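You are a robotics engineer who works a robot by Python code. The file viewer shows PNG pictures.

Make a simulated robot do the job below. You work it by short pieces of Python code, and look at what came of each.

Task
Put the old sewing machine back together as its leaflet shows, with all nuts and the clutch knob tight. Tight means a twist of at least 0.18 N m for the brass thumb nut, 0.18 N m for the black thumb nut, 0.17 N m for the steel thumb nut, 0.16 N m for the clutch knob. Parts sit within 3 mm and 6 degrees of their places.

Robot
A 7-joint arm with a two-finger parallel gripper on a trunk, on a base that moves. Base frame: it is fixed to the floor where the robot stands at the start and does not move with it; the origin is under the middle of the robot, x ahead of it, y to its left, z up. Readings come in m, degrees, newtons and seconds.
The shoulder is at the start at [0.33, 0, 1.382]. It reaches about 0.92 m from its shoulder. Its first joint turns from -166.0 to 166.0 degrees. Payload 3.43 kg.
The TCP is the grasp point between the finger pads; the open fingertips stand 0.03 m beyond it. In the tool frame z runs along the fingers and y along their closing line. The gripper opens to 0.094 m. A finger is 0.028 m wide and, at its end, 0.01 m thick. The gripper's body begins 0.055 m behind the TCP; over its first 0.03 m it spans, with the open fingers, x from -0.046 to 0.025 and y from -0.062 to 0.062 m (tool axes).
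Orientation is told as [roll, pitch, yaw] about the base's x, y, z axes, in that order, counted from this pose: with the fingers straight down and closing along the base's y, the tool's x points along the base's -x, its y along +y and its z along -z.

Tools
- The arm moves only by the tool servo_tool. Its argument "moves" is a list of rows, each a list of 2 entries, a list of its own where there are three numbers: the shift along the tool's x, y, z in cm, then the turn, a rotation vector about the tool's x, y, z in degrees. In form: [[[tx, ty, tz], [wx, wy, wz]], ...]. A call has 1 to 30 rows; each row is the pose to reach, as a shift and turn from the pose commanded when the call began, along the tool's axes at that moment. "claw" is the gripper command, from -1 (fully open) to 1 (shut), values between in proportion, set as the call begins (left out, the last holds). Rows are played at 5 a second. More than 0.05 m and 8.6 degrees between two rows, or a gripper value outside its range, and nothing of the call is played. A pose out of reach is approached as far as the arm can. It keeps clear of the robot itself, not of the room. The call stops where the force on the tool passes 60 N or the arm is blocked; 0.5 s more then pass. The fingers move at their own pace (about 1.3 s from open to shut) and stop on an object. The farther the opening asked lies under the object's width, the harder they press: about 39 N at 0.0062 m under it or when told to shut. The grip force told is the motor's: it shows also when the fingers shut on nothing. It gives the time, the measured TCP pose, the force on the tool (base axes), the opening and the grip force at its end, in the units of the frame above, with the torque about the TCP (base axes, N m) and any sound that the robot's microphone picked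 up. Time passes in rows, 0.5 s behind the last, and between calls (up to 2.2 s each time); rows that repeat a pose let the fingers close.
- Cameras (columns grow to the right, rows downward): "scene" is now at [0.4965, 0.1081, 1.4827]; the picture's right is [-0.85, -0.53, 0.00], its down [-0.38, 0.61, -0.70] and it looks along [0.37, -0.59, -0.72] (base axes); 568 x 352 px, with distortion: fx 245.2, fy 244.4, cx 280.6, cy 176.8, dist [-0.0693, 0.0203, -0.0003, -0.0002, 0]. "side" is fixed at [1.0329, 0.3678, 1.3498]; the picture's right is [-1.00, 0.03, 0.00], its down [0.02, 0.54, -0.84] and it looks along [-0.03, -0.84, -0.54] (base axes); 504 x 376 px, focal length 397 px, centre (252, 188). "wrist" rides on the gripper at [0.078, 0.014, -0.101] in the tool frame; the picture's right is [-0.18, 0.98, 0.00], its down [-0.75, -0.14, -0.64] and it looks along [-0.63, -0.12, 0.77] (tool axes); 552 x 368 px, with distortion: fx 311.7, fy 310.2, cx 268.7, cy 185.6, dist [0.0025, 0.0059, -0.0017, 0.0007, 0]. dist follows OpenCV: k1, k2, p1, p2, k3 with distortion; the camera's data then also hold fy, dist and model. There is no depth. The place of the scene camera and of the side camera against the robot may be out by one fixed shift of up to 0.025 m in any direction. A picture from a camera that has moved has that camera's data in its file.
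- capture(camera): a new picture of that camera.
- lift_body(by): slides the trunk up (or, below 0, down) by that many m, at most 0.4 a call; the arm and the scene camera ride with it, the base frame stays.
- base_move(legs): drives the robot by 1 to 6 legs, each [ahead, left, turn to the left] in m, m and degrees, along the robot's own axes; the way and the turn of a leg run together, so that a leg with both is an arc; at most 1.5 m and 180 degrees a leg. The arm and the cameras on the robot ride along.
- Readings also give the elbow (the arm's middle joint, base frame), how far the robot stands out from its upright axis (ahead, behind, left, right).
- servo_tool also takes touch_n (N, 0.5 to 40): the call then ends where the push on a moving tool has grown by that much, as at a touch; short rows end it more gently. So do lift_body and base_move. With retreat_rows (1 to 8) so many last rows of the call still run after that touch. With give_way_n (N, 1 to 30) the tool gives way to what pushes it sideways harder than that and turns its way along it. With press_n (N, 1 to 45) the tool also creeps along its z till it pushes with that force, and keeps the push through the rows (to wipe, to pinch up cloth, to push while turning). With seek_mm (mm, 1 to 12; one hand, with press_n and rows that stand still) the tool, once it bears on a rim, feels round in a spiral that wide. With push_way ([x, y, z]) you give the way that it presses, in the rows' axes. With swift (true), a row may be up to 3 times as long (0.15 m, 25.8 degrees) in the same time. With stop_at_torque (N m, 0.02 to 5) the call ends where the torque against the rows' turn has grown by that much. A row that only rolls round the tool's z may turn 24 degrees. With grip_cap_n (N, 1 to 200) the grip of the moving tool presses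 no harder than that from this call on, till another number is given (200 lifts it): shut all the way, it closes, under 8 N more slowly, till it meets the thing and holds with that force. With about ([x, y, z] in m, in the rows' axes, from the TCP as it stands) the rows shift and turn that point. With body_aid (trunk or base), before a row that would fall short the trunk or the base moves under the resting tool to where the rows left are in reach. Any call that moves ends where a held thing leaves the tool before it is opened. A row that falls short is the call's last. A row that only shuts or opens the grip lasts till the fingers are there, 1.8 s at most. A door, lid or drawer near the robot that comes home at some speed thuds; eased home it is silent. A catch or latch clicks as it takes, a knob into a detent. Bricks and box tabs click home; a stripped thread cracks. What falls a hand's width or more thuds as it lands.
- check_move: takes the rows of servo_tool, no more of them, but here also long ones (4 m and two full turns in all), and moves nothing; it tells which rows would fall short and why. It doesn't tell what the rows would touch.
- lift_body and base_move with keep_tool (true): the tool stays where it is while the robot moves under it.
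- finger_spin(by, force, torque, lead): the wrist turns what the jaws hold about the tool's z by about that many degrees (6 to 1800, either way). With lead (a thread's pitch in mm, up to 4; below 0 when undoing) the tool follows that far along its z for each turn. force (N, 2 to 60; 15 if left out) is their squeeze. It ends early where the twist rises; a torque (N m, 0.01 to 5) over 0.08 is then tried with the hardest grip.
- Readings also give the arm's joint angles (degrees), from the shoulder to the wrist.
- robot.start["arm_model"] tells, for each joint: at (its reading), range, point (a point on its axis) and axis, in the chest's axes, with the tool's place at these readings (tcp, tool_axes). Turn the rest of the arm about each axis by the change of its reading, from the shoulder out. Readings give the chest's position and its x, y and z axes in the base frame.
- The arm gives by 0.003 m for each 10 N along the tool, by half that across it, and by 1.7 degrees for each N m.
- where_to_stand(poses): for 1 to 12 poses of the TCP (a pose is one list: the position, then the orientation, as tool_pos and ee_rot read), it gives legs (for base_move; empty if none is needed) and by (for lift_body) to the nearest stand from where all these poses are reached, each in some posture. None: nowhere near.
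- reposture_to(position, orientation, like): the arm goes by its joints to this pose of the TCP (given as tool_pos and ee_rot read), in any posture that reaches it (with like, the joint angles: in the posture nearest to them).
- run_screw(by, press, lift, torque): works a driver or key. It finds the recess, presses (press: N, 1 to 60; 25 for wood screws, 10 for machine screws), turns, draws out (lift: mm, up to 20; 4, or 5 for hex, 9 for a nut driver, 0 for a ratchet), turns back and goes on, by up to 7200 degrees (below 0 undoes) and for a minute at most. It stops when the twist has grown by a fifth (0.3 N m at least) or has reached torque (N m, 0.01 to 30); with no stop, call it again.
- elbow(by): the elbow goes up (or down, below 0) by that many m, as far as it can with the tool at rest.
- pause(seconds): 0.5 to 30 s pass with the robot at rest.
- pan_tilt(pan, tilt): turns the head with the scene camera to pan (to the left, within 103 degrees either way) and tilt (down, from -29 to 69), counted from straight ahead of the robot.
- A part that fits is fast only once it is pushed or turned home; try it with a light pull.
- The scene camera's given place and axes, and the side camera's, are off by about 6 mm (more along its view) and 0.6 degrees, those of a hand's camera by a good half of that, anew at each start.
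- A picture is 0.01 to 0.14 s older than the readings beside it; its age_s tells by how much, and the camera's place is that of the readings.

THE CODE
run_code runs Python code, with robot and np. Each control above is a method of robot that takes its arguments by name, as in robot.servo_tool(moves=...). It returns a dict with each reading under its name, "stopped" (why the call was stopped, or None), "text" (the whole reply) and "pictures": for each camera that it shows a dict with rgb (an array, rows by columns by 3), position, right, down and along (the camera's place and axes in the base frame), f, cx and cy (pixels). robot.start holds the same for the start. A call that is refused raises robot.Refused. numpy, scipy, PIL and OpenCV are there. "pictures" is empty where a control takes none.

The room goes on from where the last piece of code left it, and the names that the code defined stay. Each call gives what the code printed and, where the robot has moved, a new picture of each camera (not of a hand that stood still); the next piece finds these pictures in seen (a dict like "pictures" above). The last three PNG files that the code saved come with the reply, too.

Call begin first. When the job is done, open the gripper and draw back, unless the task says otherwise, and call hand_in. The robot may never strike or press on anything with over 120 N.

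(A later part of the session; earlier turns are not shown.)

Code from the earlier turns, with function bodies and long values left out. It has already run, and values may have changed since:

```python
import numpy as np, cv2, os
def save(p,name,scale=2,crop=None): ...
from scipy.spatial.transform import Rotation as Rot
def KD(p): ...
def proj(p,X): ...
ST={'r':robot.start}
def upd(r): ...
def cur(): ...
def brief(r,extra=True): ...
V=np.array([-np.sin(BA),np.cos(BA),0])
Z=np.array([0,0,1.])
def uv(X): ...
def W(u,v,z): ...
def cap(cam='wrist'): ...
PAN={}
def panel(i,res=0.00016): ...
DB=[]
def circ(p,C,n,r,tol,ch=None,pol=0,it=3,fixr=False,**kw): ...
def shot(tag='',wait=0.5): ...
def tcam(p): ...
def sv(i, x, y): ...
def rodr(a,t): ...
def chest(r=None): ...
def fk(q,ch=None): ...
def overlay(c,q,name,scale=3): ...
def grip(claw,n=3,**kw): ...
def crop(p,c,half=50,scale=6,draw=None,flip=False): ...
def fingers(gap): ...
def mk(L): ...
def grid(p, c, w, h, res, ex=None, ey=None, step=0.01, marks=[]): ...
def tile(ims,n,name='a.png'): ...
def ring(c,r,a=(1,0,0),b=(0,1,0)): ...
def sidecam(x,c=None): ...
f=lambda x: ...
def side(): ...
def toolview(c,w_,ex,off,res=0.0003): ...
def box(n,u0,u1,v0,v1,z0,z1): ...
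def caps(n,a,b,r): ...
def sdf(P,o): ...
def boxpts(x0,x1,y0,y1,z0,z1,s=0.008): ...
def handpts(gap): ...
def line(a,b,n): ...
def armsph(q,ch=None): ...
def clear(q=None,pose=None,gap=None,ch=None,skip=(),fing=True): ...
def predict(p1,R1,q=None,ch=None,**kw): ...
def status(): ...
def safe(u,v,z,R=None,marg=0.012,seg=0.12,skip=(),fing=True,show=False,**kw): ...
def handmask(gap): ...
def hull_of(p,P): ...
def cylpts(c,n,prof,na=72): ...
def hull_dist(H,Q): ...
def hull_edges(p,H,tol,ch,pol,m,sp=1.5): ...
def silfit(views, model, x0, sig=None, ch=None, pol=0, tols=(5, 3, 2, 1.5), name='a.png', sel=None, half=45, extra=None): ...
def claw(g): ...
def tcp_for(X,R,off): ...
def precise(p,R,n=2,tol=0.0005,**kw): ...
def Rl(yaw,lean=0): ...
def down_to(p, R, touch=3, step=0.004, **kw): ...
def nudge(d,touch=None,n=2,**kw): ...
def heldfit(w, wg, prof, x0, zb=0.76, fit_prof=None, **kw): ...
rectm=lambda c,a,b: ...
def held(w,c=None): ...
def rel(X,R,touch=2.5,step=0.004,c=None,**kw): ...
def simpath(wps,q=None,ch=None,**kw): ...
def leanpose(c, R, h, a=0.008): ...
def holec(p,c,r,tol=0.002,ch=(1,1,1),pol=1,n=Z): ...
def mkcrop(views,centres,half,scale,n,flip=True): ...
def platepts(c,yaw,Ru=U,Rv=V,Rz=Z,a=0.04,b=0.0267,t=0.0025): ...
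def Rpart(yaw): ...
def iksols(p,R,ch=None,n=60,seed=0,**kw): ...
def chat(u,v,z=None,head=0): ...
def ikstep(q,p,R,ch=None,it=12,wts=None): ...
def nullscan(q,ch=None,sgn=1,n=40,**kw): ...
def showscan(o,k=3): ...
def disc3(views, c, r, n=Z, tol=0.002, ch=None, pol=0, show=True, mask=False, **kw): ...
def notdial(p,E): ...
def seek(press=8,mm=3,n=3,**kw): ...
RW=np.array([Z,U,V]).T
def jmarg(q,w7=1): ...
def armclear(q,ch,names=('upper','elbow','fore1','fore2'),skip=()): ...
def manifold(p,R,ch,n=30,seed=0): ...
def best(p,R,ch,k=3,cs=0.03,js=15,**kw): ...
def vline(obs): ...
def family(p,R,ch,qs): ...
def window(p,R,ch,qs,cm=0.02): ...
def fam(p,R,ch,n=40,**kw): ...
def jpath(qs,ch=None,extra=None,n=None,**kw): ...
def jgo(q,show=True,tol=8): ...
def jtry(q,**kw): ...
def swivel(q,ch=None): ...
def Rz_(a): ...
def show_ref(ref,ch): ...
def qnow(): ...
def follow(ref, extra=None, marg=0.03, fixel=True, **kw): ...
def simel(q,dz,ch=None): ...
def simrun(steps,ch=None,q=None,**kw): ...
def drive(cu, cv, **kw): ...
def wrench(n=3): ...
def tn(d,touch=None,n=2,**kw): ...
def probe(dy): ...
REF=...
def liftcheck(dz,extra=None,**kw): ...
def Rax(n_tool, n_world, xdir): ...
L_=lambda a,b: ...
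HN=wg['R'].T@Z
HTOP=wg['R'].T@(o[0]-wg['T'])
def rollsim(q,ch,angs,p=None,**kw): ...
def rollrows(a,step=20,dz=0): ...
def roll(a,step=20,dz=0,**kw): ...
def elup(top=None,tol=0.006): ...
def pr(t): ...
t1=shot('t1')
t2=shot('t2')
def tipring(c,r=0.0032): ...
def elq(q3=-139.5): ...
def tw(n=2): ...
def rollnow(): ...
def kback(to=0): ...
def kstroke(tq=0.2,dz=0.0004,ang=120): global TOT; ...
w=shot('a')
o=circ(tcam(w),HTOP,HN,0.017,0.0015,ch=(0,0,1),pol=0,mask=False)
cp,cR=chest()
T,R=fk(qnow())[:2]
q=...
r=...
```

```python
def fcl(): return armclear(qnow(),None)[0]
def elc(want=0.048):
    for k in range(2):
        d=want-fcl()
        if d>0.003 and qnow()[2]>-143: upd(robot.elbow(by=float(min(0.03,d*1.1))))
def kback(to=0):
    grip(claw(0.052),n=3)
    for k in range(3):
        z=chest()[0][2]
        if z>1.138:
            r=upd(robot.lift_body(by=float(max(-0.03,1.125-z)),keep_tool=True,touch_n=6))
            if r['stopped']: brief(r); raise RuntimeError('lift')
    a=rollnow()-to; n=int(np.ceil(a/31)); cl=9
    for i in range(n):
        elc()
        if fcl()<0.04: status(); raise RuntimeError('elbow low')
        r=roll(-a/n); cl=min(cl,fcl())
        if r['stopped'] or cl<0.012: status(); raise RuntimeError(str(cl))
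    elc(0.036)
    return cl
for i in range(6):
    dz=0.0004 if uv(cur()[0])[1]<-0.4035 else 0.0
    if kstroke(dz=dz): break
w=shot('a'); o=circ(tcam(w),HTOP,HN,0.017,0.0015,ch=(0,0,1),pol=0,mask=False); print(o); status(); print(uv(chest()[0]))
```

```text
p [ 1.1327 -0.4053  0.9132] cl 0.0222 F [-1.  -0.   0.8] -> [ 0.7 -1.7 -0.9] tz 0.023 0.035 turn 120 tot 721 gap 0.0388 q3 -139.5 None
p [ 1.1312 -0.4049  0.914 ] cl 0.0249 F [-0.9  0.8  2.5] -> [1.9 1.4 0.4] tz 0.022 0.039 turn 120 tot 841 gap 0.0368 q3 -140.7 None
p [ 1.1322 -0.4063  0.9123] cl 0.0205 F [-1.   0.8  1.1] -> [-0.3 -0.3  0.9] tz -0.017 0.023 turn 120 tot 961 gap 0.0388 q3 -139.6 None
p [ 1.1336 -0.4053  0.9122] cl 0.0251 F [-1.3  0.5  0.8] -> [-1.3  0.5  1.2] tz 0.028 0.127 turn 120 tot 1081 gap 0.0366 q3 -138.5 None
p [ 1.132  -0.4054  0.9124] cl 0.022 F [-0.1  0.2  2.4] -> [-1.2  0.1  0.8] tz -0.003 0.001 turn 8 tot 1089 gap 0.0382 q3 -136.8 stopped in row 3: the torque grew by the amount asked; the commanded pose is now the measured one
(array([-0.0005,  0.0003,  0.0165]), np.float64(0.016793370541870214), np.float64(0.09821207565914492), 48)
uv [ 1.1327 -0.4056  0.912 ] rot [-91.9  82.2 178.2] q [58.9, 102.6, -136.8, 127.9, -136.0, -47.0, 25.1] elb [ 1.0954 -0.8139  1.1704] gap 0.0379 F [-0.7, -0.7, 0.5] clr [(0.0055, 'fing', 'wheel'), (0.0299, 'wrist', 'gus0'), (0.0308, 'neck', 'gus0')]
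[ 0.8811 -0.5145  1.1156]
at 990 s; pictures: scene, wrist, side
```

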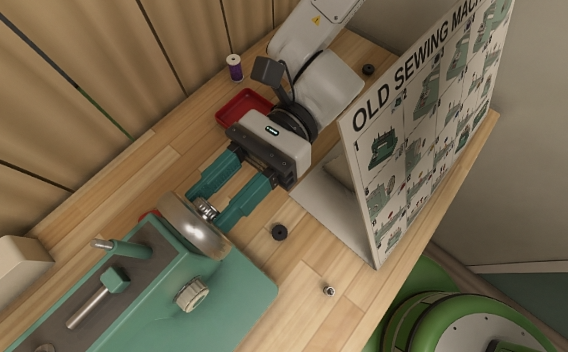

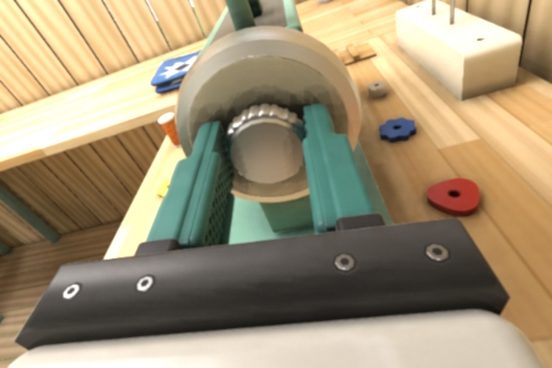

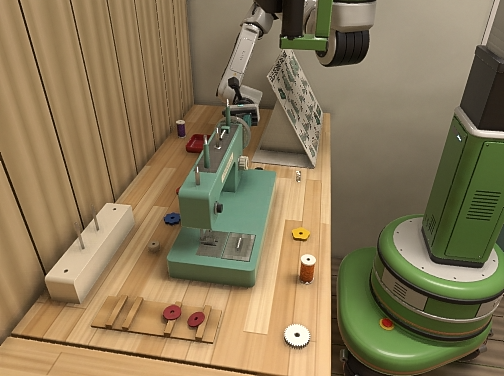

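```python
print(tw(3))
for i in range(8):
    r=upd(robot.servo_tool(moves=[[[0,0,0],[0,0,1]],[[0,0,0],[0,0,2]]])); F,tz,M=tw(3); print(round(rollnow(),1),F,tz,M,r['finger_gap'],[l for l in r['text'].split('\n') if 'sound' in l or 'heard' in l])
    if abs(tz)>0.24: break
```

```text
(array([-0.9,  0.2,  1.1]), 0.002, array([-0.04,  0.  , -0.05]))
8.8 [-1.3  0.7  2.3] -0.584 [ 0.03 -0.58 -0.02] 0.0382 []
at 994 s; pictures: scene, wrist, side
```

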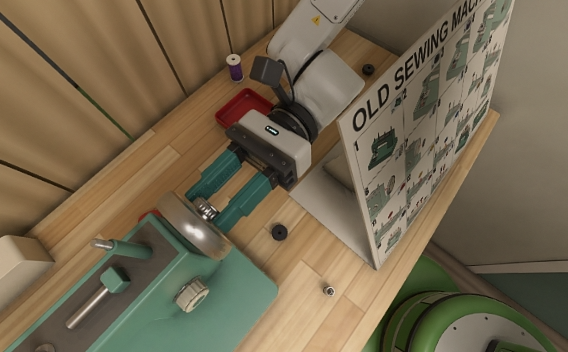

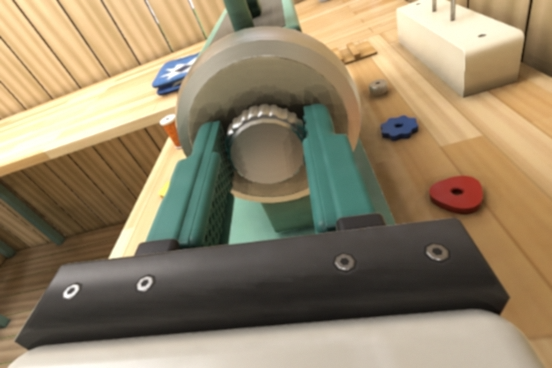

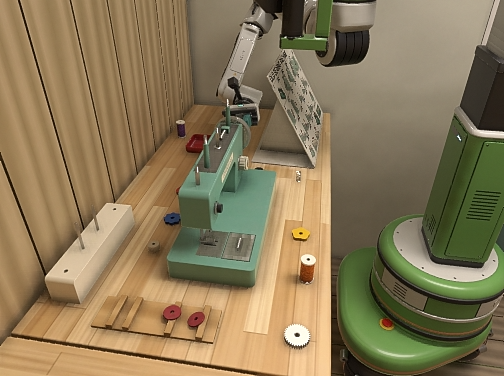

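```python
r=grip(claw(0.064),n=4); print(tw(1))
u1=shot('u1')
tn((0,0,-0.03),n=3); elc(0.04); u2=shot('u2')
safe(1.14,-0.43,0.955,RW,marg=0.006); u3=shot('u3'); status()
sc_=cap('scene')
save(sc_,'b.png',5,crop=(150,160,270,260))
tile([crop(p,proj(p,W(1.1327,-0.385,0.912)),70,4) for p in (u1,u2,u3)],3)
```

```text
(array([0.2, 0.2, 0.8]), -0.017, array([ 0.02, -0.02, -0.02]))
uv [ 1.139  -0.4307  0.9553] rot [-91.1  89.6 179.1] q [65.5, 109.3, -130.7, 130.4, -139.0, -49.7, 26.7] elb [ 1.0577 -0.825   1.2125] gap 0.064 F [-0.4, 0.8, -0.2] clr [(0.0306, 'fing', 'wheel'), (0.0321, 'body', 'leaflet'), (0.0475, 'wrist', 'leaflet')]
at 999 s; pictures: scene, wrist, side, b.png, a.png
```

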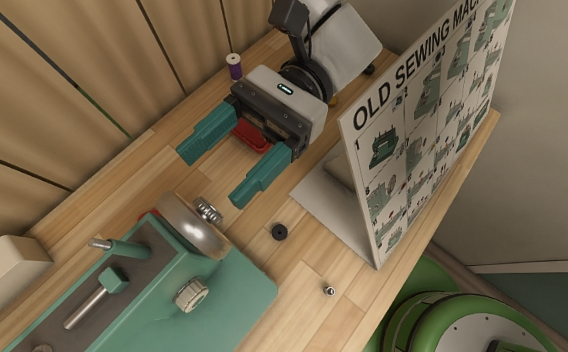

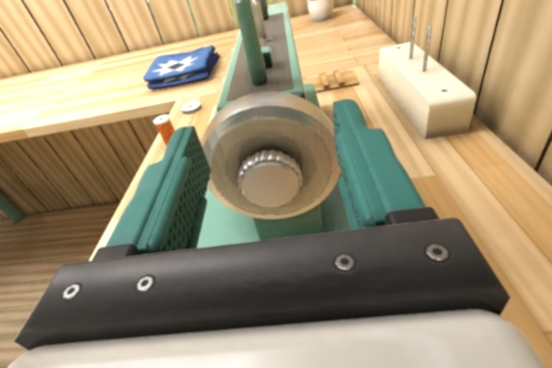

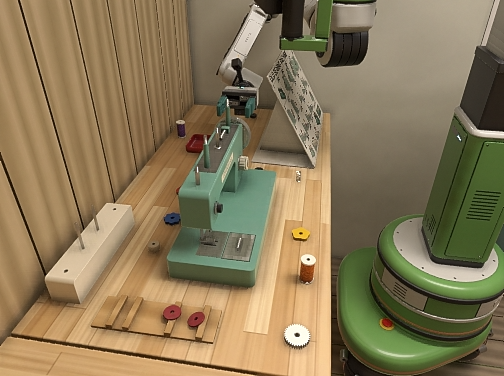

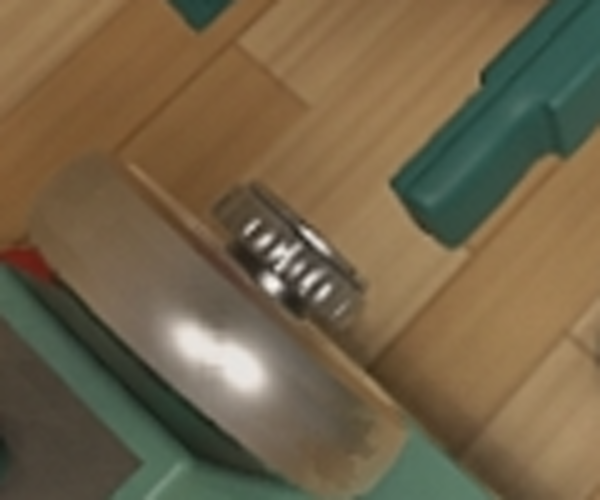

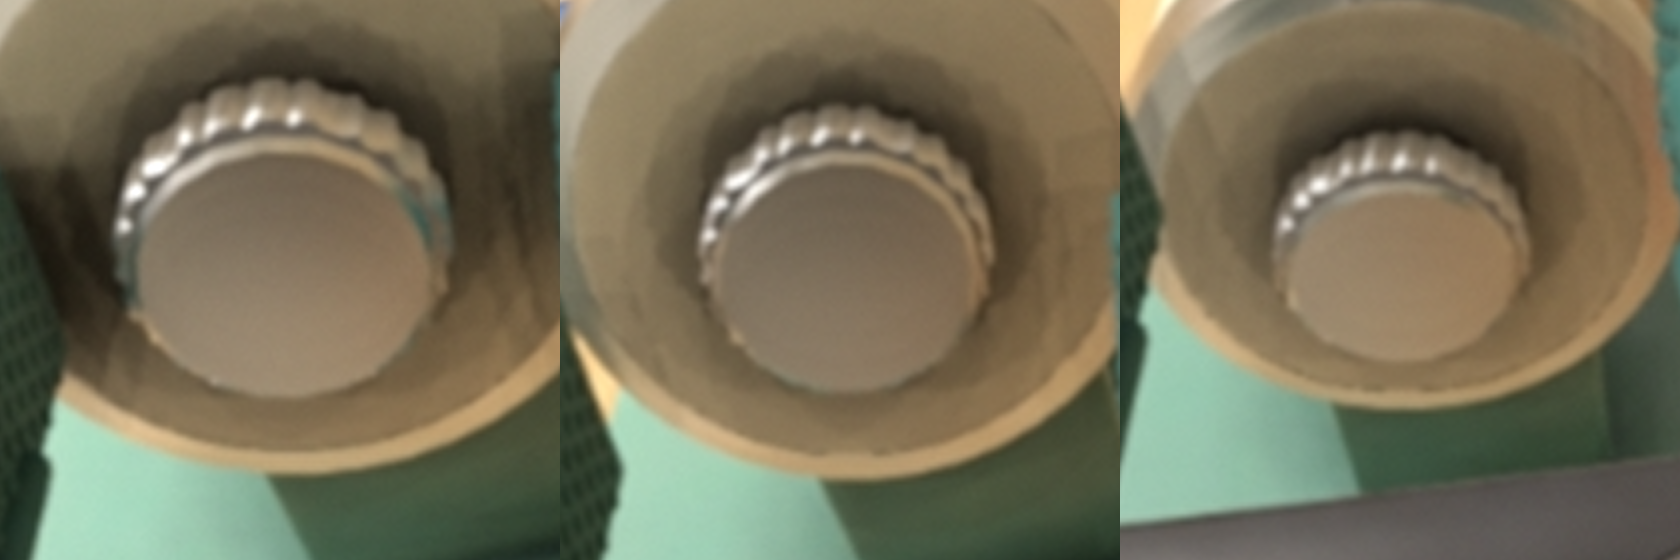

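```python
cC,rC=disc3([u1,u2,u3],(1.1327,-0.388,0.912),0.0169,n=V,tol=0.0012)
for p in (u1,u2,u3):
    for vv in (-0.3865,-0.389):
        o=circ(p,W(1.1327,vv,0.912),V,0.0169,0.0012,mask=False); print(vv,uv(o[0]),round(o[1],4),round(o[2],2))
cW,rW=disc3([u2,u3,t1,t2],(1.1326,-0.370,0.9115),0.041,n=V,tol=0.002,mask=True)
save(sc_,'b.png',12,crop=(180,185,240,240))
tile([crop(p,proj(p,W(1.1327,-0.38,0.912)),90,3,[(tipring(cC,rC),(255,0,0)),(tipring(cW,rW),(0,0,255))]) for p in (u1,u2,u3)],3)
```

```text
disc [ 1.1319 -0.3818  0.9095] 0.0177 med 0.24
-0.3865 [ 1.1331 -0.3865  0.9123] 0.0168 0.1
-0.389 [ 1.1338 -0.389   0.9138] 0.0165 0.09
-0.3865 [ 1.1332 -0.3865  0.9117] 0.0171 0.21
-0.389 [ 1.1337 -0.389   0.913 ] 0.0168 0.21
-0.3865 [ 1.133  -0.3865  0.9133] 0.0169 0.25
-0.389 [ 1.1331 -0.389   0.9148] 0.017 0.23
disc [ 1.1327 -0.3681  0.9109] 0.0405 med 0.24
at 999 s; pictures: b.png, a.png
```

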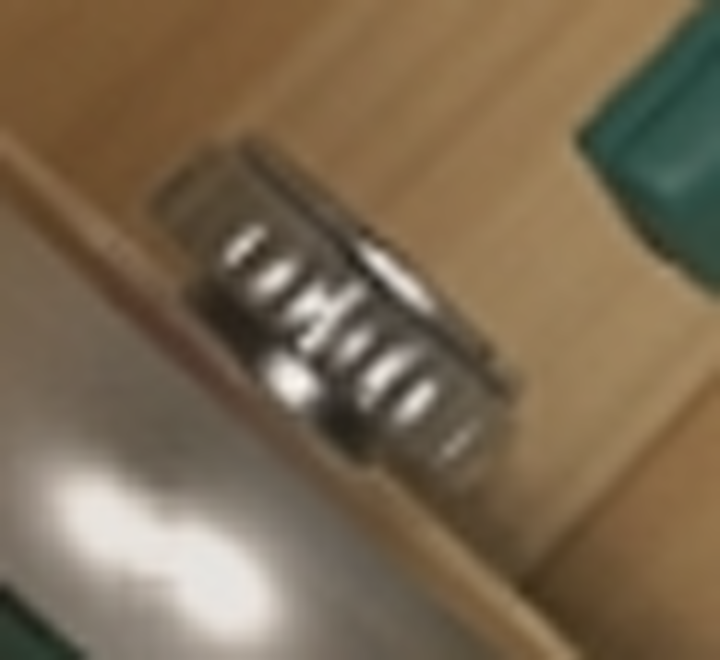

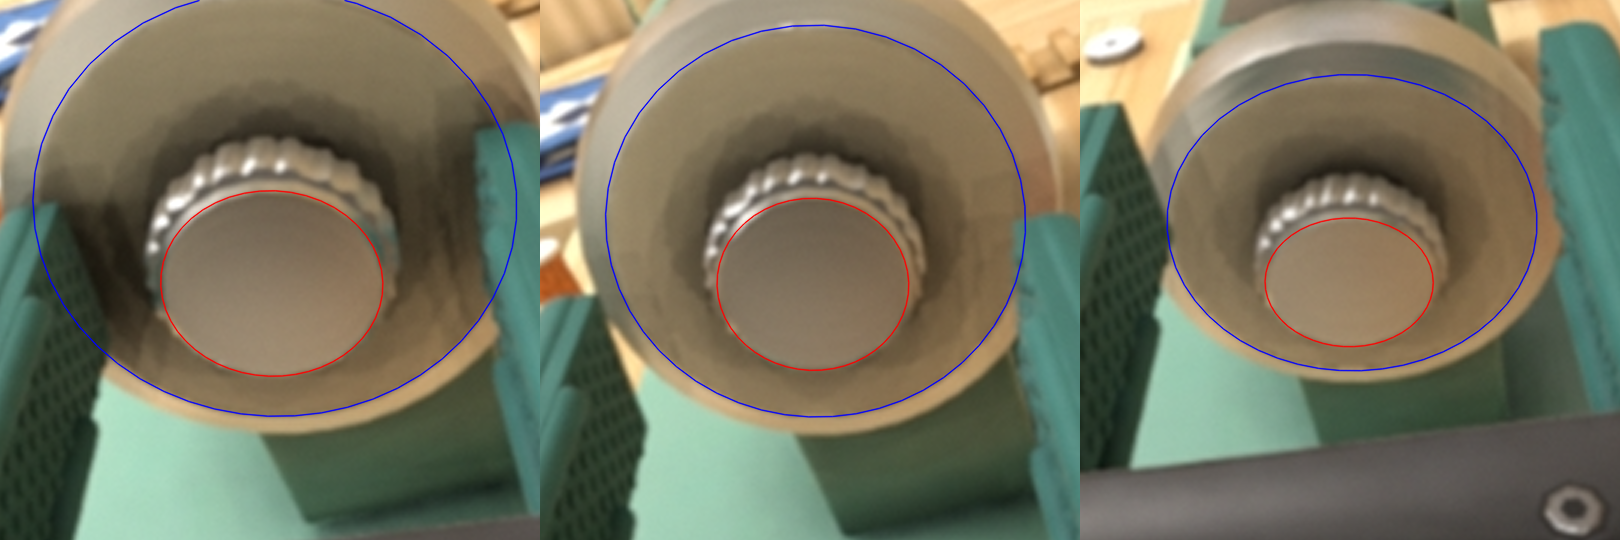

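```python
STD=set(ST['r'].keys())|{'mean force','pictures'}
def upd(r):
    ST['r']=r
    ex={k:v for k,v in r.items() if k not in STD}
    if ex: print('   >>',ex)
    for l in r['text'].split('\n'):
        if any(s_ in l.lower() for s_ in ('sound','heard','crack','thud','click','microphone')): print('   >> SOUND',l)
    return r
caps('shaftW',(1.1327,-0.36,0.912),(1.1327,-0.372,0.912),0.021)
safe(1.17,-0.44,0.93,RW); elc(0.05); status()
dz=1.40-chest()[0][2]; print(dz,liftcheck(dz))
r=upd(robot.lift_body(by=float(dz),touch_n=6)); print(r['stopped']); status()
drive(0.41,-0.48)
follow([np.array(q) for q in REF[::-1]]+[np.array([62,98,-106,134,85,-73,-98])]); status()
```

```text
>> {"joints allow a turn about the tool's z of": [150.0, -220.0]}
uv [ 1.1711 -0.4381  0.9296] rot [108.2  89.8  18.5] q [62.6, 106.2, -132.1, 123.1, -141.4, -52.3, 28.6] elb [ 1.0749 -0.8227  1.1937] gap 0.064 F [-0.2, -1.0, -1.1] clr [(0.0154, 'fing', 'shaftW'), (0.0524, 'elbow', 'rwall'), (0.0578, 'body', 'gus0')]
0.2872999999999999 (0.0161, 'fing', 'shaftW', [63.0, 106.0, -132.0, 123.0, -141.0, -52.0, 29.0])
None
uv [ 1.17   -0.4389  1.2174] rot [94.5 89.8  4.6] q [63.2, 105.9, -131.5, 123.4, -142.0, -51.7, 29.3] elb [ 1.0697 -0.8251  1.478 ] gap 0.064 F [0.6, -0.2, -0.9] clr [(0.0495, 'elbow', 'rwall'), (0.0645, 'upper', 'rwall'), (0.0695, 'fore1', 'rwall')]
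drive None [-0.0208, -0.4914, -10.5] [ 0.4021 -0.4846  1.4009] (0.0495, 'elbow', 'rwall')
   >> {"joints allow a turn about the tool's z of": [150.0, -210.0]}
  q [  55.   102.6 -140.7  117.3 -137.5  -55.2   20.7] want [  54.  104. -142.  117. -136.  -56.   20.] sw -135 (0.1048, 'elbow', 'rwall')
   >> {"joints allow a turn about the tool's z of": [180.0, -230.0]}
  q [  54.8  102.  -138.   122.5  -85.1  -41.4   -9.7] want [  54.  102. -139.  122.  -85.  -42.  -10.] sw -131 (0.1062, 'elbow', 'rwall')
   >> {"joints allow a turn about the tool's z of": [350.0, -160.0]}
  q [  53.6  101.3 -136.5  122.7  -39.9  -37.2  -31.1] want [  53.  102. -137.  123.  -40.  -38.  -30.] sw -130 (0.1105, 'elbow', 'rwall')
   >> {"joints allow a turn about the tool's z of": [330.0, -150.0]}
  q [  51.3  101.3 -135.3  123.4   -1.9  -37.7  -47.7] want [  52.  101. -134.  124.    0.  -38.  -50.] sw -129 (0.1231, 'elbow', 'rwall')
   >> {"joints allow a turn about the tool's z of": [320.0, -120.0]}
  q [  51.7  101.5 -130.1  125.6   35.5  -44.6  -69.1] want [  52.  100. -130.  125.   35.  -45.  -70.] sw -124 (0.1217, 'elbow', 'rwall')
   >> {"joints allow a turn about the tool's z of": [300.0, -100.0]}
  q [  53.9   99.9 -122.1  127.8   60.   -54.8  -85.1] want [  54.  100. -122.  128.   60.  -55.  -85.] sw -117 (0.1136, 'elbow', 'rwall')
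   >> {"joints allow a turn about the tool's z of": [270.0, -70.0]}
  q [  61.7   98.  -106.5  133.6   84.6  -72.7  -98.2] want [  62.   98. -106.  134.   85.  -73.  -98.] sw -105 (0.0851, 'elbow', 'rwall')
uv [ 0.8048 -0.5237  1.1364] rot [  0.2  -0.3 170.4] q [61.7, 98.0, -106.5, 133.6, 84.6, -72.7, -98.2] elb [ 0.6158 -0.7901  1.4442] gap 0.064 F [0.2, -0.6, 0.8] clr [(0.0851, 'elbow', 'rwall'), (0.1001, 'upper', 'rwall'), (0.1051, 'fore1', 'rwall')]
at 1043 s; pictures: scene, wrist, side
```

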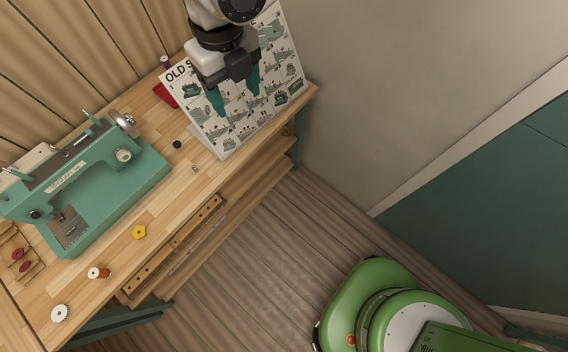

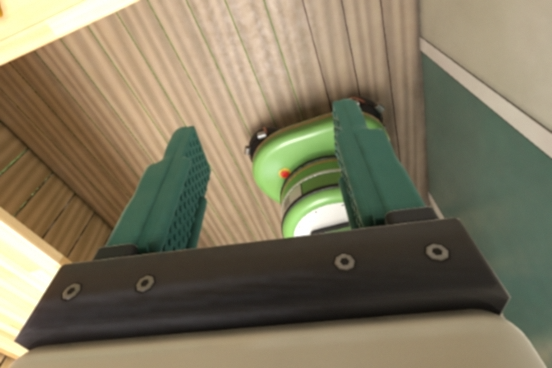

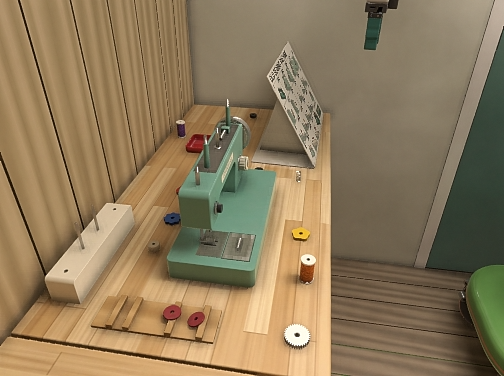

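```python
STD.add("joints allow a turn about the tool's z of")
for p in DB[::12]: print(p.get('tag'),np.round(p['q']),uv(p['T']),p['base'])
```

```text
survey [-55.  77.  88. 108. -79. -96. -53.] [ 1.089  -0.3077  1.129 ] [0.2754, -0.3584, -11.6]
cal [-99.  79. 114.  85. -80. -65.  69.] [0.9496 0.0814 0.9598] [0.2754, -0.3584, -11.6]
cal [-124.   56.  102.   80.  -71.  -58.  -50.] [0.8848 0.1255 0.8938] [0.2754, -0.3584, -11.6]
fing [-75.  80.  45.  25. -45. -98. 135.] [1.0104 0.3006 1.1709] [0.2754, -0.3584, -11.6]
back [-60.  78.  92. 120. -78. -94. -59.] [ 1.2003 -0.3199  1.1203] [0.44, -0.4145, -11.1]
case [-33.  62. 117.  73. -80. -46.  44.] [ 1.2703 -0.4757  0.8281] [0.44, -0.4145, -11.1]
rel [-124.   67.  124.  109.  -56.  -53.    2.] [ 1.0389 -0.0523  0.8912] [0.44, -0.4145, -11.1]
p [-124.   59.  124.  100.  -52.  -52.    8.] [ 1.0506 -0.0513  0.8393] [0.4399, -0.4154, -10.6]
plate [-104.   60.  112.   64.  -94.  -35.   46.] [1.1702 0.1103 0.86  ] [0.4399, -0.4154, -10.6]
p [-118.   66.  127.  102.  -55.  -47.   -1.] [ 1.0522 -0.052   0.8462] [0.4399, -0.4154, -10.6]
p [-51.  58. 107.  60. -67. -62. -20.] [ 1.3198 -0.2253  0.8038] [0.4399, -0.4154, -10.6]
p [-77.  35. 126.  89.  82. -46.  61.] [ 1.0567 -0.296   0.8655] [0.1529, -0.3616, -10.7]
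held [-47.  56. 108.  77. -42. -54. -50.] [ 1.3595 -0.3367  0.8145] [0.4635, -0.419, -10.9]
p [  68.   72. -127.   80.   75.  -51. -112.] [ 1.27   -0.7618  0.8228] [0.4081, -0.5566, -10.1]
p [  67.   67. -126.   72.   75.  -51. -116.] [ 1.2723 -0.7664  0.7921] [0.4081, -0.5566, -10.1]
p [  52.   97. -138.  125. -132.  -44.   12.] [ 1.1327 -0.3783  0.9142] [0.4347, -0.6114, -11.4]
t [  43.   63. -132.   94.   54.  -56. -102.] [ 1.2623 -0.4432  0.8062] [0.4121, -0.5584, -10.8]
a [  60.  100. -139.  125. -140.  -48.   18.] [ 1.1312 -0.417   0.9111] [0.4429, -0.6067, -11.1]
at 1043 s; pictures: none, as the robot has not moved
```

```python
def branch(p,R,ch,side_,**kw):
    q0=np.array([62,98,-106,134,85,-73,-98.]) if side_=='R' else np.array([-60,78,92,120,-78,-94,-59.])
    T0,R0_=fk(q0,ch)[:2]; q=q0.copy()
    for t in np.linspace(0,1,12)[1:]:
        q[6]=0; Rq=fk(q,ch)[1]; 
        # keep the roll free: take the nearest roll
        a=np.arctan2(Rq[:,0]@R[:,1],Rq[:,0]@R[:,0]); Rt=R@Rot.from_rotvec([0,0,a]).as_matrix()
        q,e=ikstep(q,T0+(p-T0)*t,Rt,ch,it=30)
    if e>5e-4: return None
    Rq=fk(q,ch)[1]; q[6]=((q[6]-np.degrees(np.arctan2(Rq[:,0]@R[:,1],Rq[:,0]@R[:,0])))+180)%360-180
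    out=[]
    for sg in(1,-1):
        qq=q.copy(); prev=None
        for k in range(25):
            t,Rq,pts,ax=fk(qq,ch); J=np.vstack([np.cross(ax,t-pts).T,ax.T*0.3]); nv=np.linalg.svd(J)[2][-1]
            nv=nv*sg if prev is None else nv*np.sign(nv@prev); prev=nv; qq=qq+nv*8
            if jmarg(qq,0)<0: break
            qq[6]=np.clip(qq[6],-171,171); qq,e=ikstep(qq,p,R,ch); m=jmarg(qq,0)
            if m>8 and e<5e-4 and (qq[2]<0)==(side_=='R'): out.append((armclear(qq,ch),round(m),np.round(qq),uv(fk(qq,ch)[2][3])))
    return sorted(out,key=lambda a:-min(a[0][0],0.06)-a[1]*0.0003)[0] if out else None
TG={'spring':(0.9565,-0.409,0.805,-90),'steel':(1.249,-0.066,0.792,180),'gear':(0.9243,0.1068,0.792,90),'red':(1.255,-0.301,0.792,180),'yellow':(0.9356,-0.1685,0.792,90),'blue':(1.244,-0.176,0.792,180),'brass':(1.17,-0.707,0.792,180),'bn1':(1.074,-0.432,0.792,180),'bn2':(1.158,-0.842,0.792,180),'felt':(1.12,0.105,0.8,0),'postS':(1.1325,-0.053,1.0,0),'postR':(1.1325,-0.317,1.04,0)}
for n_,(u_,v_,z_,y_) in TG.items():
    for sd_ in 'RL':
        for st in [(0.85,-0.22,1.40),(0.85,-0.5,1.40)]:
            b=branch(W(u_,v_,z_),Rl(y_,0),chat(*st),sd_); print(n_,sd_,st[1],b)
```

```text
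spring R -0.22 None
spring R -0.5 None
spring L -0.22 ((0.0397, 'fore2', 'wheel'), 10, array([-57.,  34., 137., 110., -22., -85.,   6.]), array([ 0.9712, -0.0813,  1.0761]))
spring L -0.5 None
steel R -0.22 ((0.0071, 'fore2', 'postL'), 9, array([  18.,   68., -138.,   91.,   58.,  -47.,  -84.]), array([ 1.1748, -0.3008,  1.2364]))
steel R -0.5 ((0.0015, 'fore2', 'postL'), 24, array([ -37.,   62., -123.,   33.,  102.,  -49., -106.]), array([ 1.0835, -0.2822,  1.2078]))
steel L -0.22 ((0.06, 'fore2', 'arm'), 26, array([-64.,  61., 121.,  68., -70., -53., 160.]), array([1.0194, 0.0489, 1.2052]))
steel L -0.5 None
gear R -0.22 ((0.064, 'elbow', 'postC'), 21, array([  11.,   27., -126.,  102.,   21.,  -85.,   27.]), array([ 1.0005, -0.2186,  1.0592]))
gear R -0.5 None
gear L -0.22 ((0.1921, 'fore2', 'shirt'), 25, array([-137.,   54.,  122.,   88.,  -51.,  -63.,  -61.]), array([0.66  , 0.0013, 1.1676]))
gear L -0.5 None
red R -0.22 ((-0.0005, 'fore2', 'arm'), 26, array([  69.,   14.,  -81.,   86.,   14.,  -89., -168.]), array([ 0.9189, -0.2945,  1.0415]))
red R -0.5 ((0.0083, 'fore2', 'postR'), 12, array([  11.,   68., -135.,   86.,   62.,  -47.,  -84.]), array([ 1.1811, -0.5389,  1.2338]))
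red L -0.22 ((0.0641, 'fore1', 'postL'), 27, array([-34.,  60., 120.,  72., -65., -55., 126.]), array([ 1.1248, -0.0717,  1.1967]))
red L -0.5 ((0.0615, 'fore2', 'postC'), 9, array([-57.,  71., 138.,  62., -93., -39., 167.]), array([ 1.0562, -0.228 ,  1.2503]))
yellow R -0.22 None
yellow R -0.5 ((0.0683, 'elbow', 'leaflet'), 13, array([  40.,   10., -134.,   98.,    7.,  -91.,    5.]), array([ 0.8952, -0.5026,  1.0301]))
yellow L -0.22 None
yellow L -0.5 ((0.1644, 'fore2', 'spool'), 27, array([-136.,   53.,  120.,   86.,  -50.,  -64.,  -61.]), array([ 0.669 , -0.277 ,  1.1621]))
blue R -0.22 ((0.0029, 'fore2', 'postC'), 10, array([  40.,   64., -137.,   96.,   51.,  -53.,  -99.]), array([ 1.1138, -0.4067,  1.2147]))
blue R -0.5 ((-0.0009, 'fore2', 'postC'), 41, array([  -1.,   50., -106.,   70.,   54.,  -66.,  -95.]), array([ 1.126 , -0.4577,  1.1533]))
blue L -0.22 ((0.0604, 'fore2', 'postL'), 22, array([-51.,  63., 125.,  75., -67., -52., 139.]), array([1.0738, 0.0102, 1.2108]))
blue L -0.5 ((0.0087, 'fore2', 'postL'), 12, array([ -65.,   67.,  135.,   46., -105.,  -43., -164.]), array([ 1.0155, -0.2107,  1.233 ]))
brass R -0.22 ((0.0375, 'fore2', 'leaflet'), 10, array([  66.,   66., -137.,   39.,  114.,  -43.,  153.]), array([ 1.0064, -0.5107,  1.2271]))
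brass R -0.5 ((-0.0248, 'fore2', 'leaflet'), 10, array([  82.,   63., -137.,   99.,   48.,  -55., -137.]), array([ 0.9207, -0.8113,  1.2077]))
brass L -0.22 None
brass L -0.5 ((0.0674, 'fore1', 'leaflet'), 33, array([-23.,  52., 114.,  79., -53., -64., 106.]), array([ 1.1241, -0.4219,  1.16  ]))
bn1 R -0.22 ((0.0313, 'fore2', 'wheel'), 8, array([ 112.,   52., -139.,  108.,   34.,  -68., -154.]), array([ 0.7719, -0.4828,  1.1475]))
bn1 R -0.5 None
bn1 L -0.22 ((0.0349, 'fore2', 'postR'), 10, array([ -4.,  67., 137.,  91., -58., -48.,  71.]), array([ 1.1817, -0.2232,  1.2304]))
bn1 L -0.5 ((0.0027, 'fore2', 'wheel'), 14, array([-127.,   33.,  133.,  106.,  -24.,  -82.,  172.]), array([ 0.7627, -0.3383,  1.0756]))
bn2 R -0.22 None
bn2 R -0.5 ((-0.0143, 'fore2', 'leaflet'), 10, array([  83.,   69., -137.,   85.,   65.,  -45., -159.]), array([ 0.9165, -0.8306,  1.2414]))
bn2 L -0.22 None
bn2 L -0.5 ((0.0709, 'elbow', 'leaflet'), 45, array([  4.,  51., 102.,  62., -58., -64., 102.]), array([ 1.1301, -0.5554,  1.1607]))
felt R -0.22 ((0.0604, 'fore2', 'arm'), 25, array([ -9.,  11., -60.,  85.,   9., -90.,  68.]), array([ 0.9322, -0.1746,  1.0394]))
felt R -0.5 None
felt L -0.22 ((0.1411, 'fore2', 'arm'), 44, array([-104.,   45.,  100.,   74.,  -48.,  -71.,   19.]), array([0.8212, 0.0401, 1.1345]))
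felt L -0.5 None
postS R -0.22 ((0.1003, 'fore1', 'postR'), 11, array([  41.,   57., -116.,  136.,   49.,  -98.,  100.]), array([ 1.0975, -0.3931,  1.1819]))
postS R -0.5 ((0.15, 'elbow', 'wall'), 37, array([ -15.,   78., -110.,   99.,   75.,  -72.,  118.]), array([ 1.19  , -0.3746,  1.3134]))
postS L -0.22 ((0.1845, 'fore2', 'postL'), 30, array([-94.,  70., 109., 117., -63., -83., -28.]), array([0.8606, 0.1265, 1.2627]))
postS L -0.5 ((0.184, 'fore2', 'postL'), 40, array([-98.,  79., 107.,  75., -83., -71.,  21.]), array([ 0.8335, -0.1367,  1.3173]))
postR R -0.22 None
postR R -0.5 None
postR L -0.22 ((0.1789, 'fore1', 'postL'), 22, array([-47.,  71., 107., 125., -65., -88., -81.]), array([1.1122, 0.012 , 1.2723]))
postR L -0.5 ((0.1956, 'fore2', 'postR'), 29, array([-92.,  81., 110., 118., -72., -77., -30.]), array([ 0.8715, -0.1339,  1.332 ]))
at 1043 s; pictures: none, as the robot has not moved
```

```python
q=simrun([(0.85,-0.48,1.20,Rl(90,0)),(0.95,-0.47,1.22,Rl(10,20)),(1.15,-0.46,1.25,Rl(0,65))]); print(swivel(q))
for qq,el,c in nullscan(q,None,-1,n=40)[::3]: print(np.round(qq),el,round(swivel(qq)),c[0])
```

```text
(0.85, -0.48, 1.2) [ 54. 102. -97. 126.  96. -77. -18.] 0.0002 (0.0877, 'elbow', 'rwall') [ 0.6522 -0.753   1.4758] (0.122, 'elbow', 'rwall')
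   (0.95, -0.47, 1.22) [ 52.  99. -98. 120.  76. -69.  63.] 0.0 (0.1184, 'elbow', 'rwall') [ 0.6644 -0.7466  1.4538] (0.1284, 'elbow', 'rwall')
   (1.15, -0.46, 1.25) [  40.   82. -101.   90.   16.  -52.   84.] 0.0 (0.1312, 'elbow', 'rwall') [ 0.7122 -0.6871  1.3432] (0.1879, 'elbow', 'rwall')
-92.53879375196685
[ 40.  79. -97.  90.  15. -53.  80.] [ 0.7103 -0.6847  1.3268] -88 (0.1825, 'cam', 'leaflet')
[ 38.  71. -87.  90.  13. -57.  68.] [ 0.7043 -0.67    1.2795] -75 (0.1825, 'cam', 'leaflet')
[ 36.  63. -76.  89.  10. -59.  58.] [ 0.6987 -0.6454  1.2376] -62 (0.1825, 'cam', 'leaflet')
[ 31.  56. -65.  89.   7. -62.  48.] [ 0.6937 -0.6137  1.204 ] -49 (0.1825, 'cam', 'leaflet')
[ 25.  50. -52.  88.   4. -63.  38.] [ 0.6896 -0.5785  1.1796] -38 (0.1825, 'cam', 'leaflet')
[ 17.  46. -39.  87.   0. -64.  30.] [ 0.6865 -0.5425  1.1637] -28 (0.1825, 'cam', 'leaflet')
[  9.  44. -26.  86.  -3. -64.  22.] [ 0.6842 -0.5072  1.1552] -18 (0.1825, 'cam', 'leaflet')
[ -0.  43. -13.  86.  -6. -64.  15.] [ 0.6826 -0.4726  1.1526] -9 (0.1825, 'cam', 'leaflet')
[ -9.  43.   1.  85.  -9. -64.   8.] [ 0.6817 -0.4383  1.1556] 1 (0.1825, 'cam', 'leaflet')
[-17.  45.  14.  84. -13. -63.   0.] [ 0.6815 -0.404   1.1644] 10 (0.1825, 'cam', 'leaflet')
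[-25.  48.  27.  83. -16. -61.  -8.] [ 0.682  -0.3695  1.1797] 20 (0.1825, 'cam', 'leaflet')
[-32.  53.  40.  83. -20. -59. -16.] [ 0.6835 -0.3358  1.2028] 31 (0.1825, 'cam', 'leaflet')
[-37.  60.  52.  82. -24. -57. -25.] [ 0.686  -0.3051  1.2344] 43 (0.1825, 'cam', 'leaflet')
[-40.  67.  64.  81. -28. -54. -35.] [ 0.6898 -0.2804  1.2738] 56 (0.1825, 'cam', 'leaflet')
at 1043 s; pictures: none, as the robot has not moved
```

```python
safe(0.85,-0.48,1.20,Rl(90,0),marg=0.04); safe(0.95,-0.47,1.22,Rl(10,20),marg=0.04); safe(1.15,-0.46,1.25,Rl(0,65),marg=0.04,show=True)
for i in range(4):
    r=upd(robot.elbow(by=-0.08)); print(qnow(),round(swivel(qnow())),uv(chest()[0]))
    if abs(swivel(qnow()))<15: break
status()
```

```text
uv [ 1.1509 -0.4582  1.2522] rot [ -0.8 -65.    0.9] q [39.3, 82.6, -99.8, 90.4, 16.7, -52.5, 82.4] elb [ 0.7117 -0.6875  1.3418] gap 0.064 F [-0.3, -0.8, -0.4] clr [(0.1845, 'cam', 'leaflet'), (0.1901, 'elbow', 'rwall'), (0.2051, 'upper', 'rwall')]
[ 37.   68.2 -82.5  89.6  13.  -58.5  63.4] -70 [ 0.4036 -0.4845  1.395 ]
[ 26.1  52.5 -55.8  88.    5.5 -63.6  40.5] -42 [ 0.4033 -0.4852  1.3944]
   >> {'out of reach, approached as far as the arm can': 'row 1'}
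[ 12.9  45.7 -33.3  86.7  -0.6 -65.   25.9] -23 [ 0.4034 -0.485   1.3941]
   >> {'out of reach, approached as far as the arm can': 'row 1'}
[  5.7  44.2 -22.   86.1  -3.6 -65.2  19.5] -15 [ 0.4034 -0.4852  1.3942]
uv [ 1.1517 -0.4576  1.2529] rot [ -0.8 -65.    0.9] q [5.7, 44.2, -22.0, 86.1, -3.6, -65.2, 19.5] elb [ 0.6872 -0.4949  1.1513] gap 0.064 F [0.8, -0.6, -0.2] clr [(0.1851, 'cam', 'leaflet'), (0.2299, 'fing', 'leaflet'), (0.2304, 'body', 'leaflet')]
at 1057 s; pictures: scene, wrist, side
```

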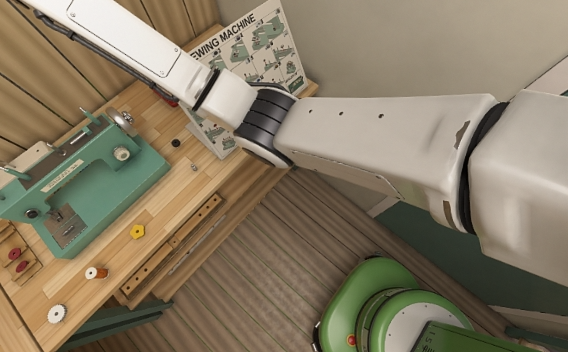

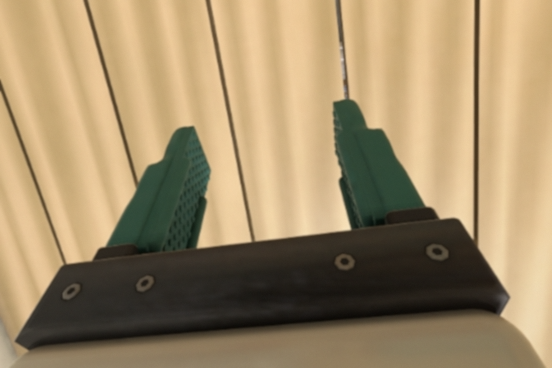

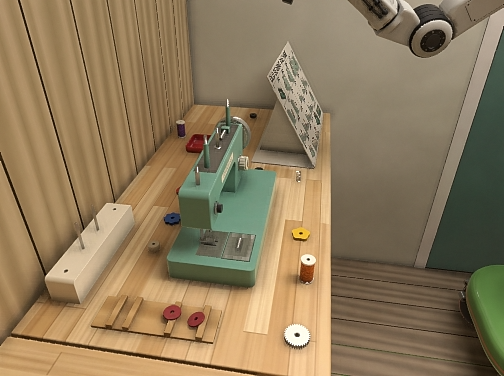

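```python
rollsim(qnow(),None,[-60,-120,-150])
r=roll(-140); print(qnow(),swivel(qnow()))
if swivel(qnow())>-2:
    for i in range(3):
        r=upd(robot.elbow(by=0.05)); print(qnow(),round(swivel(qnow())),uv(chest()[0]))
        if swivel(qnow())<0: break
status()
```

```text
roll -60 [ 18.  47. -41.  87.   1. -65. -29.] 0.0 (0.1818, 'cam', 'leaflet') [ 0.69   -0.5472  1.1644] (0.253, 'fore2', 'leaflet')
  roll -120 [ 29.  55. -61.  88.   7. -63. -75.] 0.0 (0.1967, 'fing', 'leaflet') [ 0.6954 -0.605   1.1963] (0.2529, 'fore2', 'leaflet')
  roll -150 [ 34.  61. -72.  89.  10. -61. -97.] 0.0 (0.1989, 'fing', 'leaflet') [ 0.6993 -0.6348  1.2243] (0.2402, 'elbow', 'rwall')
[ 32.2  58.2 -67.8  89.    8.9 -61.9 -90.2] -53.151506153594426
uv [ 1.1502 -0.4592  1.2518] rot [-53.8  44.2 117.1] q [32.2, 58.2, -67.8, 89.0, 8.9, -61.9, -90.2] elb [ 0.6978 -0.6257  1.2119] gap 0.064 F [0.6, -0.2, 0.1] clr [(0.2021, 'fing', 'leaflet'), (0.2033, 'body', 'leaflet'), (0.246, 'neck', 'leaflet')]
at 1059 s; pictures: scene, wrist, side
```

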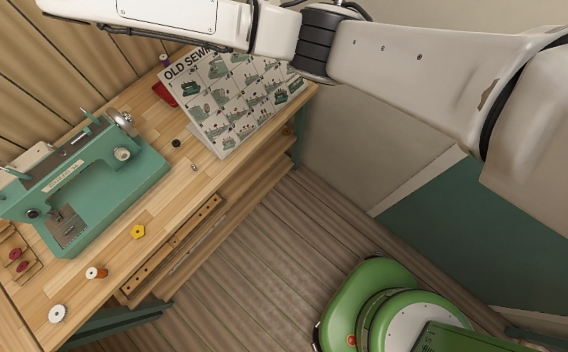

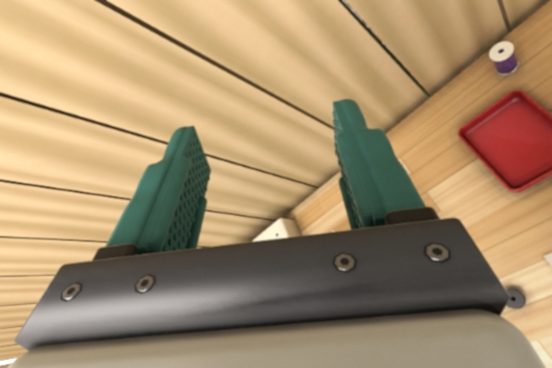

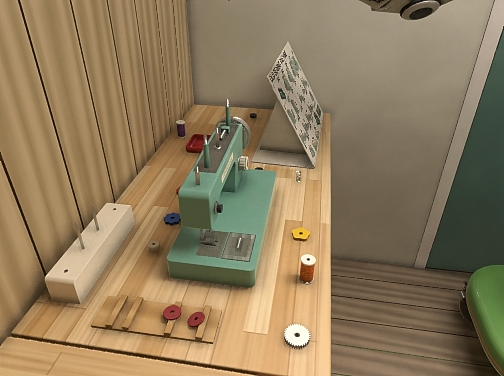

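```python
for i in range(3):
    r=upd(robot.elbow(by=-0.06)); print(qnow(),round(swivel(qnow())))
    if abs(swivel(qnow()))<17: break
r=roll(140); print(qnow(),swivel(qnow()))
if swivel(qnow())>5:
    for i in range(3):
        r=upd(robot.elbow(by=0.05)); print(qnow(),round(swivel(qnow())),uv(chest()[0]))
        if swivel(qnow())<0 or swivel(qnow())>60: break
status()
```

```text
[  12.9   45.6  -32.9   86.9   -0.5  -65.3 -114.2] -23
   >> {'out of reach, approached as far as the arm can': 'row 1'}
[   2.9   43.7  -17.5   86.1   -4.5  -65.3 -122.8] -12
[-24.5  48.9  25.8  83.4 -16.6 -61.9  -6.8] 19.21686152738687
[-36.7  60.2  51.2  81.9 -24.6 -57.2 -24.6] 43 [ 0.4055 -0.4856  1.3948]
[-40.7  69.   64.4  81.  -29.2 -53.5 -35.8] 57 [ 0.4037 -0.4849  1.3938]
[-42.5  78.7  76.8  80.1 -33.6 -48.8 -47.4] 73 [ 0.4037 -0.4849  1.3933]
uv [ 1.1509 -0.4607  1.2533] rot [ -0.1 -65.3  -0. ] q [-42.5, 78.7, 76.8, 80.1, -33.6, -48.8, -47.4] elb [ 0.6941 -0.2605  1.3303] gap 0.064 F [0.1, 0.1, -0.4] clr [(0.1846, 'cam', 'leaflet'), (0.2298, 'fing', 'leaflet'), (0.2301, 'body', 'leaflet')]
at 1066 s; pictures: scene, wrist, side
```

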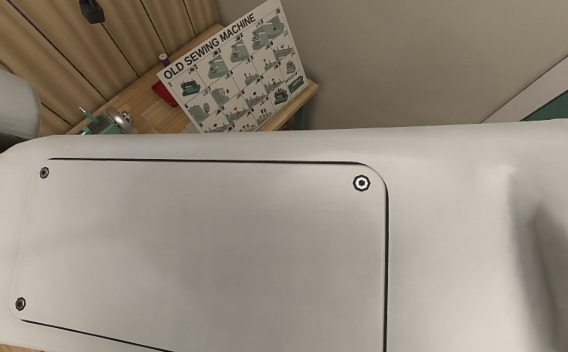

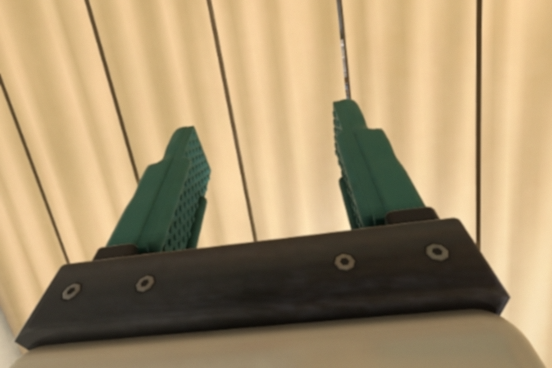

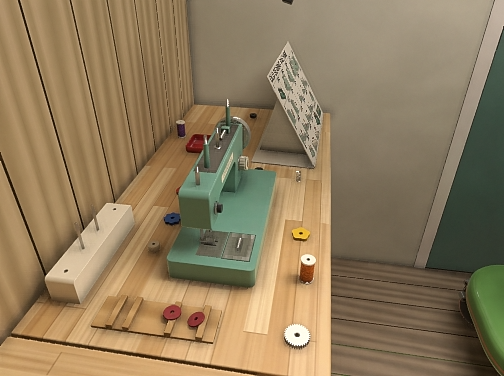

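```python
simrun([(0.98,-0.45,1.2,Rl(0,30)),(0.85,-0.45,1.13,Rl(0,0))])
safe(0.98,-0.45,1.2,Rl(0,30),marg=0.04); safe(0.85,-0.45,1.13,Rl(0,0),marg=0.04,show=True)
for st in [(0.55,-0.3,1.4),(0.65,-0.3,1.4),(0.72,-0.25,1.4),(0.65,-0.22,1.4)]:
    for n_ in ('spring','postS'):
        u_,v_,z_,y_=TG[n_]; print(st,n_,branch(W(u_,v_,z_),Rl(0,0),chat(*st),'L'))
```

```text
(0.98, -0.45, 1.2) [-53.  82.  81.  98. -63. -77. -43.] 0.0 (0.1596, 'fing', 'leaflet') [ 0.6516 -0.2099  1.3492] (0.3709, 'fore2', 'leaflet')
   (0.85, -0.45, 1.13) [-56.  79.  89. 102. -79. -93. -44.] 0.0 (0.1634, 'fing', 'leaflet') [ 0.634  -0.2005  1.3222] (0.3268, 'fore2', 'leaflet')
uv [ 0.848  -0.4497  1.128 ] rot [-0.1 -0.1  0.3] q [-56.7, 78.1, 89.0, 102.0, -78.5, -93.3, -44.4] elb [ 0.6301 -0.2013  1.3238] gap 0.064 F [0.4, -0.1, -0.4] clr [(0.2113, 'fing', 'leaflet'), (0.2367, 'body', 'leaflet'), (0.279, 'neck', 'leaflet')]
(0.55, -0.3, 1.4) spring ((0.067, 'fore2', 'wheel'), 44, array([-39.,  47., 102.,  75., -49., -71., -48.]), array([ 0.7803, -0.1608,  1.1423]))
(0.55, -0.3, 1.4) postS ((0.1854, 'fore2', 'postL'), 38, array([-48.,  74.,  96.,  40., -84., -75.,   6.]), array([ 0.8154, -0.0596,  1.2964]))
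(0.65, -0.3, 1.4) spring ((0.0623, 'fore2', 'wheel'), 35, array([-59.,  38., 112.,  94., -35., -80., -51.]), array([ 0.7914, -0.1333,  1.0982]))
(0.65, -0.3, 1.4) postS ((0.1881, 'fore2', 'postL'), 41, array([-66.,  78., 106.,  71., -84., -71.,  -8.]), array([0.8292, 0.0159, 1.3157]))
(0.72, -0.25, 1.4) spring ((0.0611, 'fore2', 'wheel'), 24, array([-74.,  26., 123., 102., -21., -88., -51.]), array([ 0.7905, -0.1222,  1.0571]))
(0.72, -0.25, 1.4) postS ((0.1873, 'fore2', 'postL'), 40, array([-75.,  76., 106.,  92., -75., -75., -21.]), array([0.8485, 0.0857, 1.301 ]))
(0.65, -0.22, 1.4) spring ((0.0619, 'fore2', 'wheel'), 29, array([-47.,  27.,  99.,  90., -26., -86., -51.]), array([ 0.7869, -0.1267,  1.0662]))
(0.65, -0.22, 1.4) postS ((0.1871, 'fore2', 'postL'), 40, array([-63.,  75., 102.,  79., -77., -75., -20.]), array([0.8444, 0.0806, 1.2959]))
at 1071 s; pictures: scene, wrist, side
```

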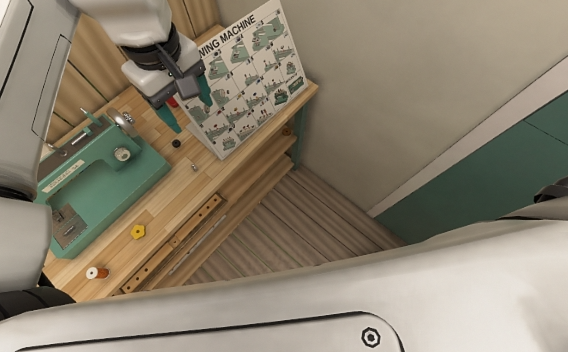

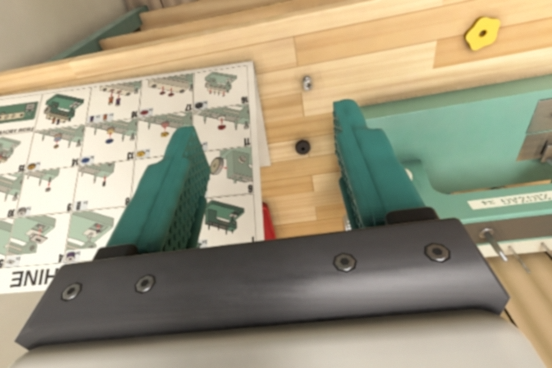

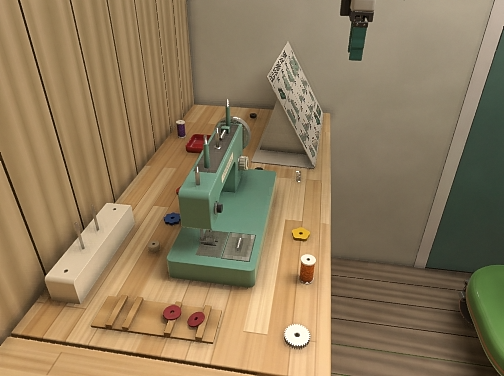

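```python
print(type(PAN), list(PAN.keys()) if isinstance(PAN,dict) else len(PAN))
ks=list(PAN.keys()) if isinstance(PAN,dict) else list(range(len(PAN)))
tile([panel(i) for i in ks[7:13]],3,'a.png'); tile([panel(i) for i in ks[13:19]],3,'b.png')
if len(ks)>19: tile([panel(i,0.0001) for i in ks[18:20]],2,'c.png')
```

```text
<class 'dict'> [5, 4, 3, 2, 1, 6, 7, 8, 9, 10, 15, 14, 13, 12, 11, 16, 17, 18, 19, 20]
at 1071 s; pictures: a.png, b.png, c.png
```

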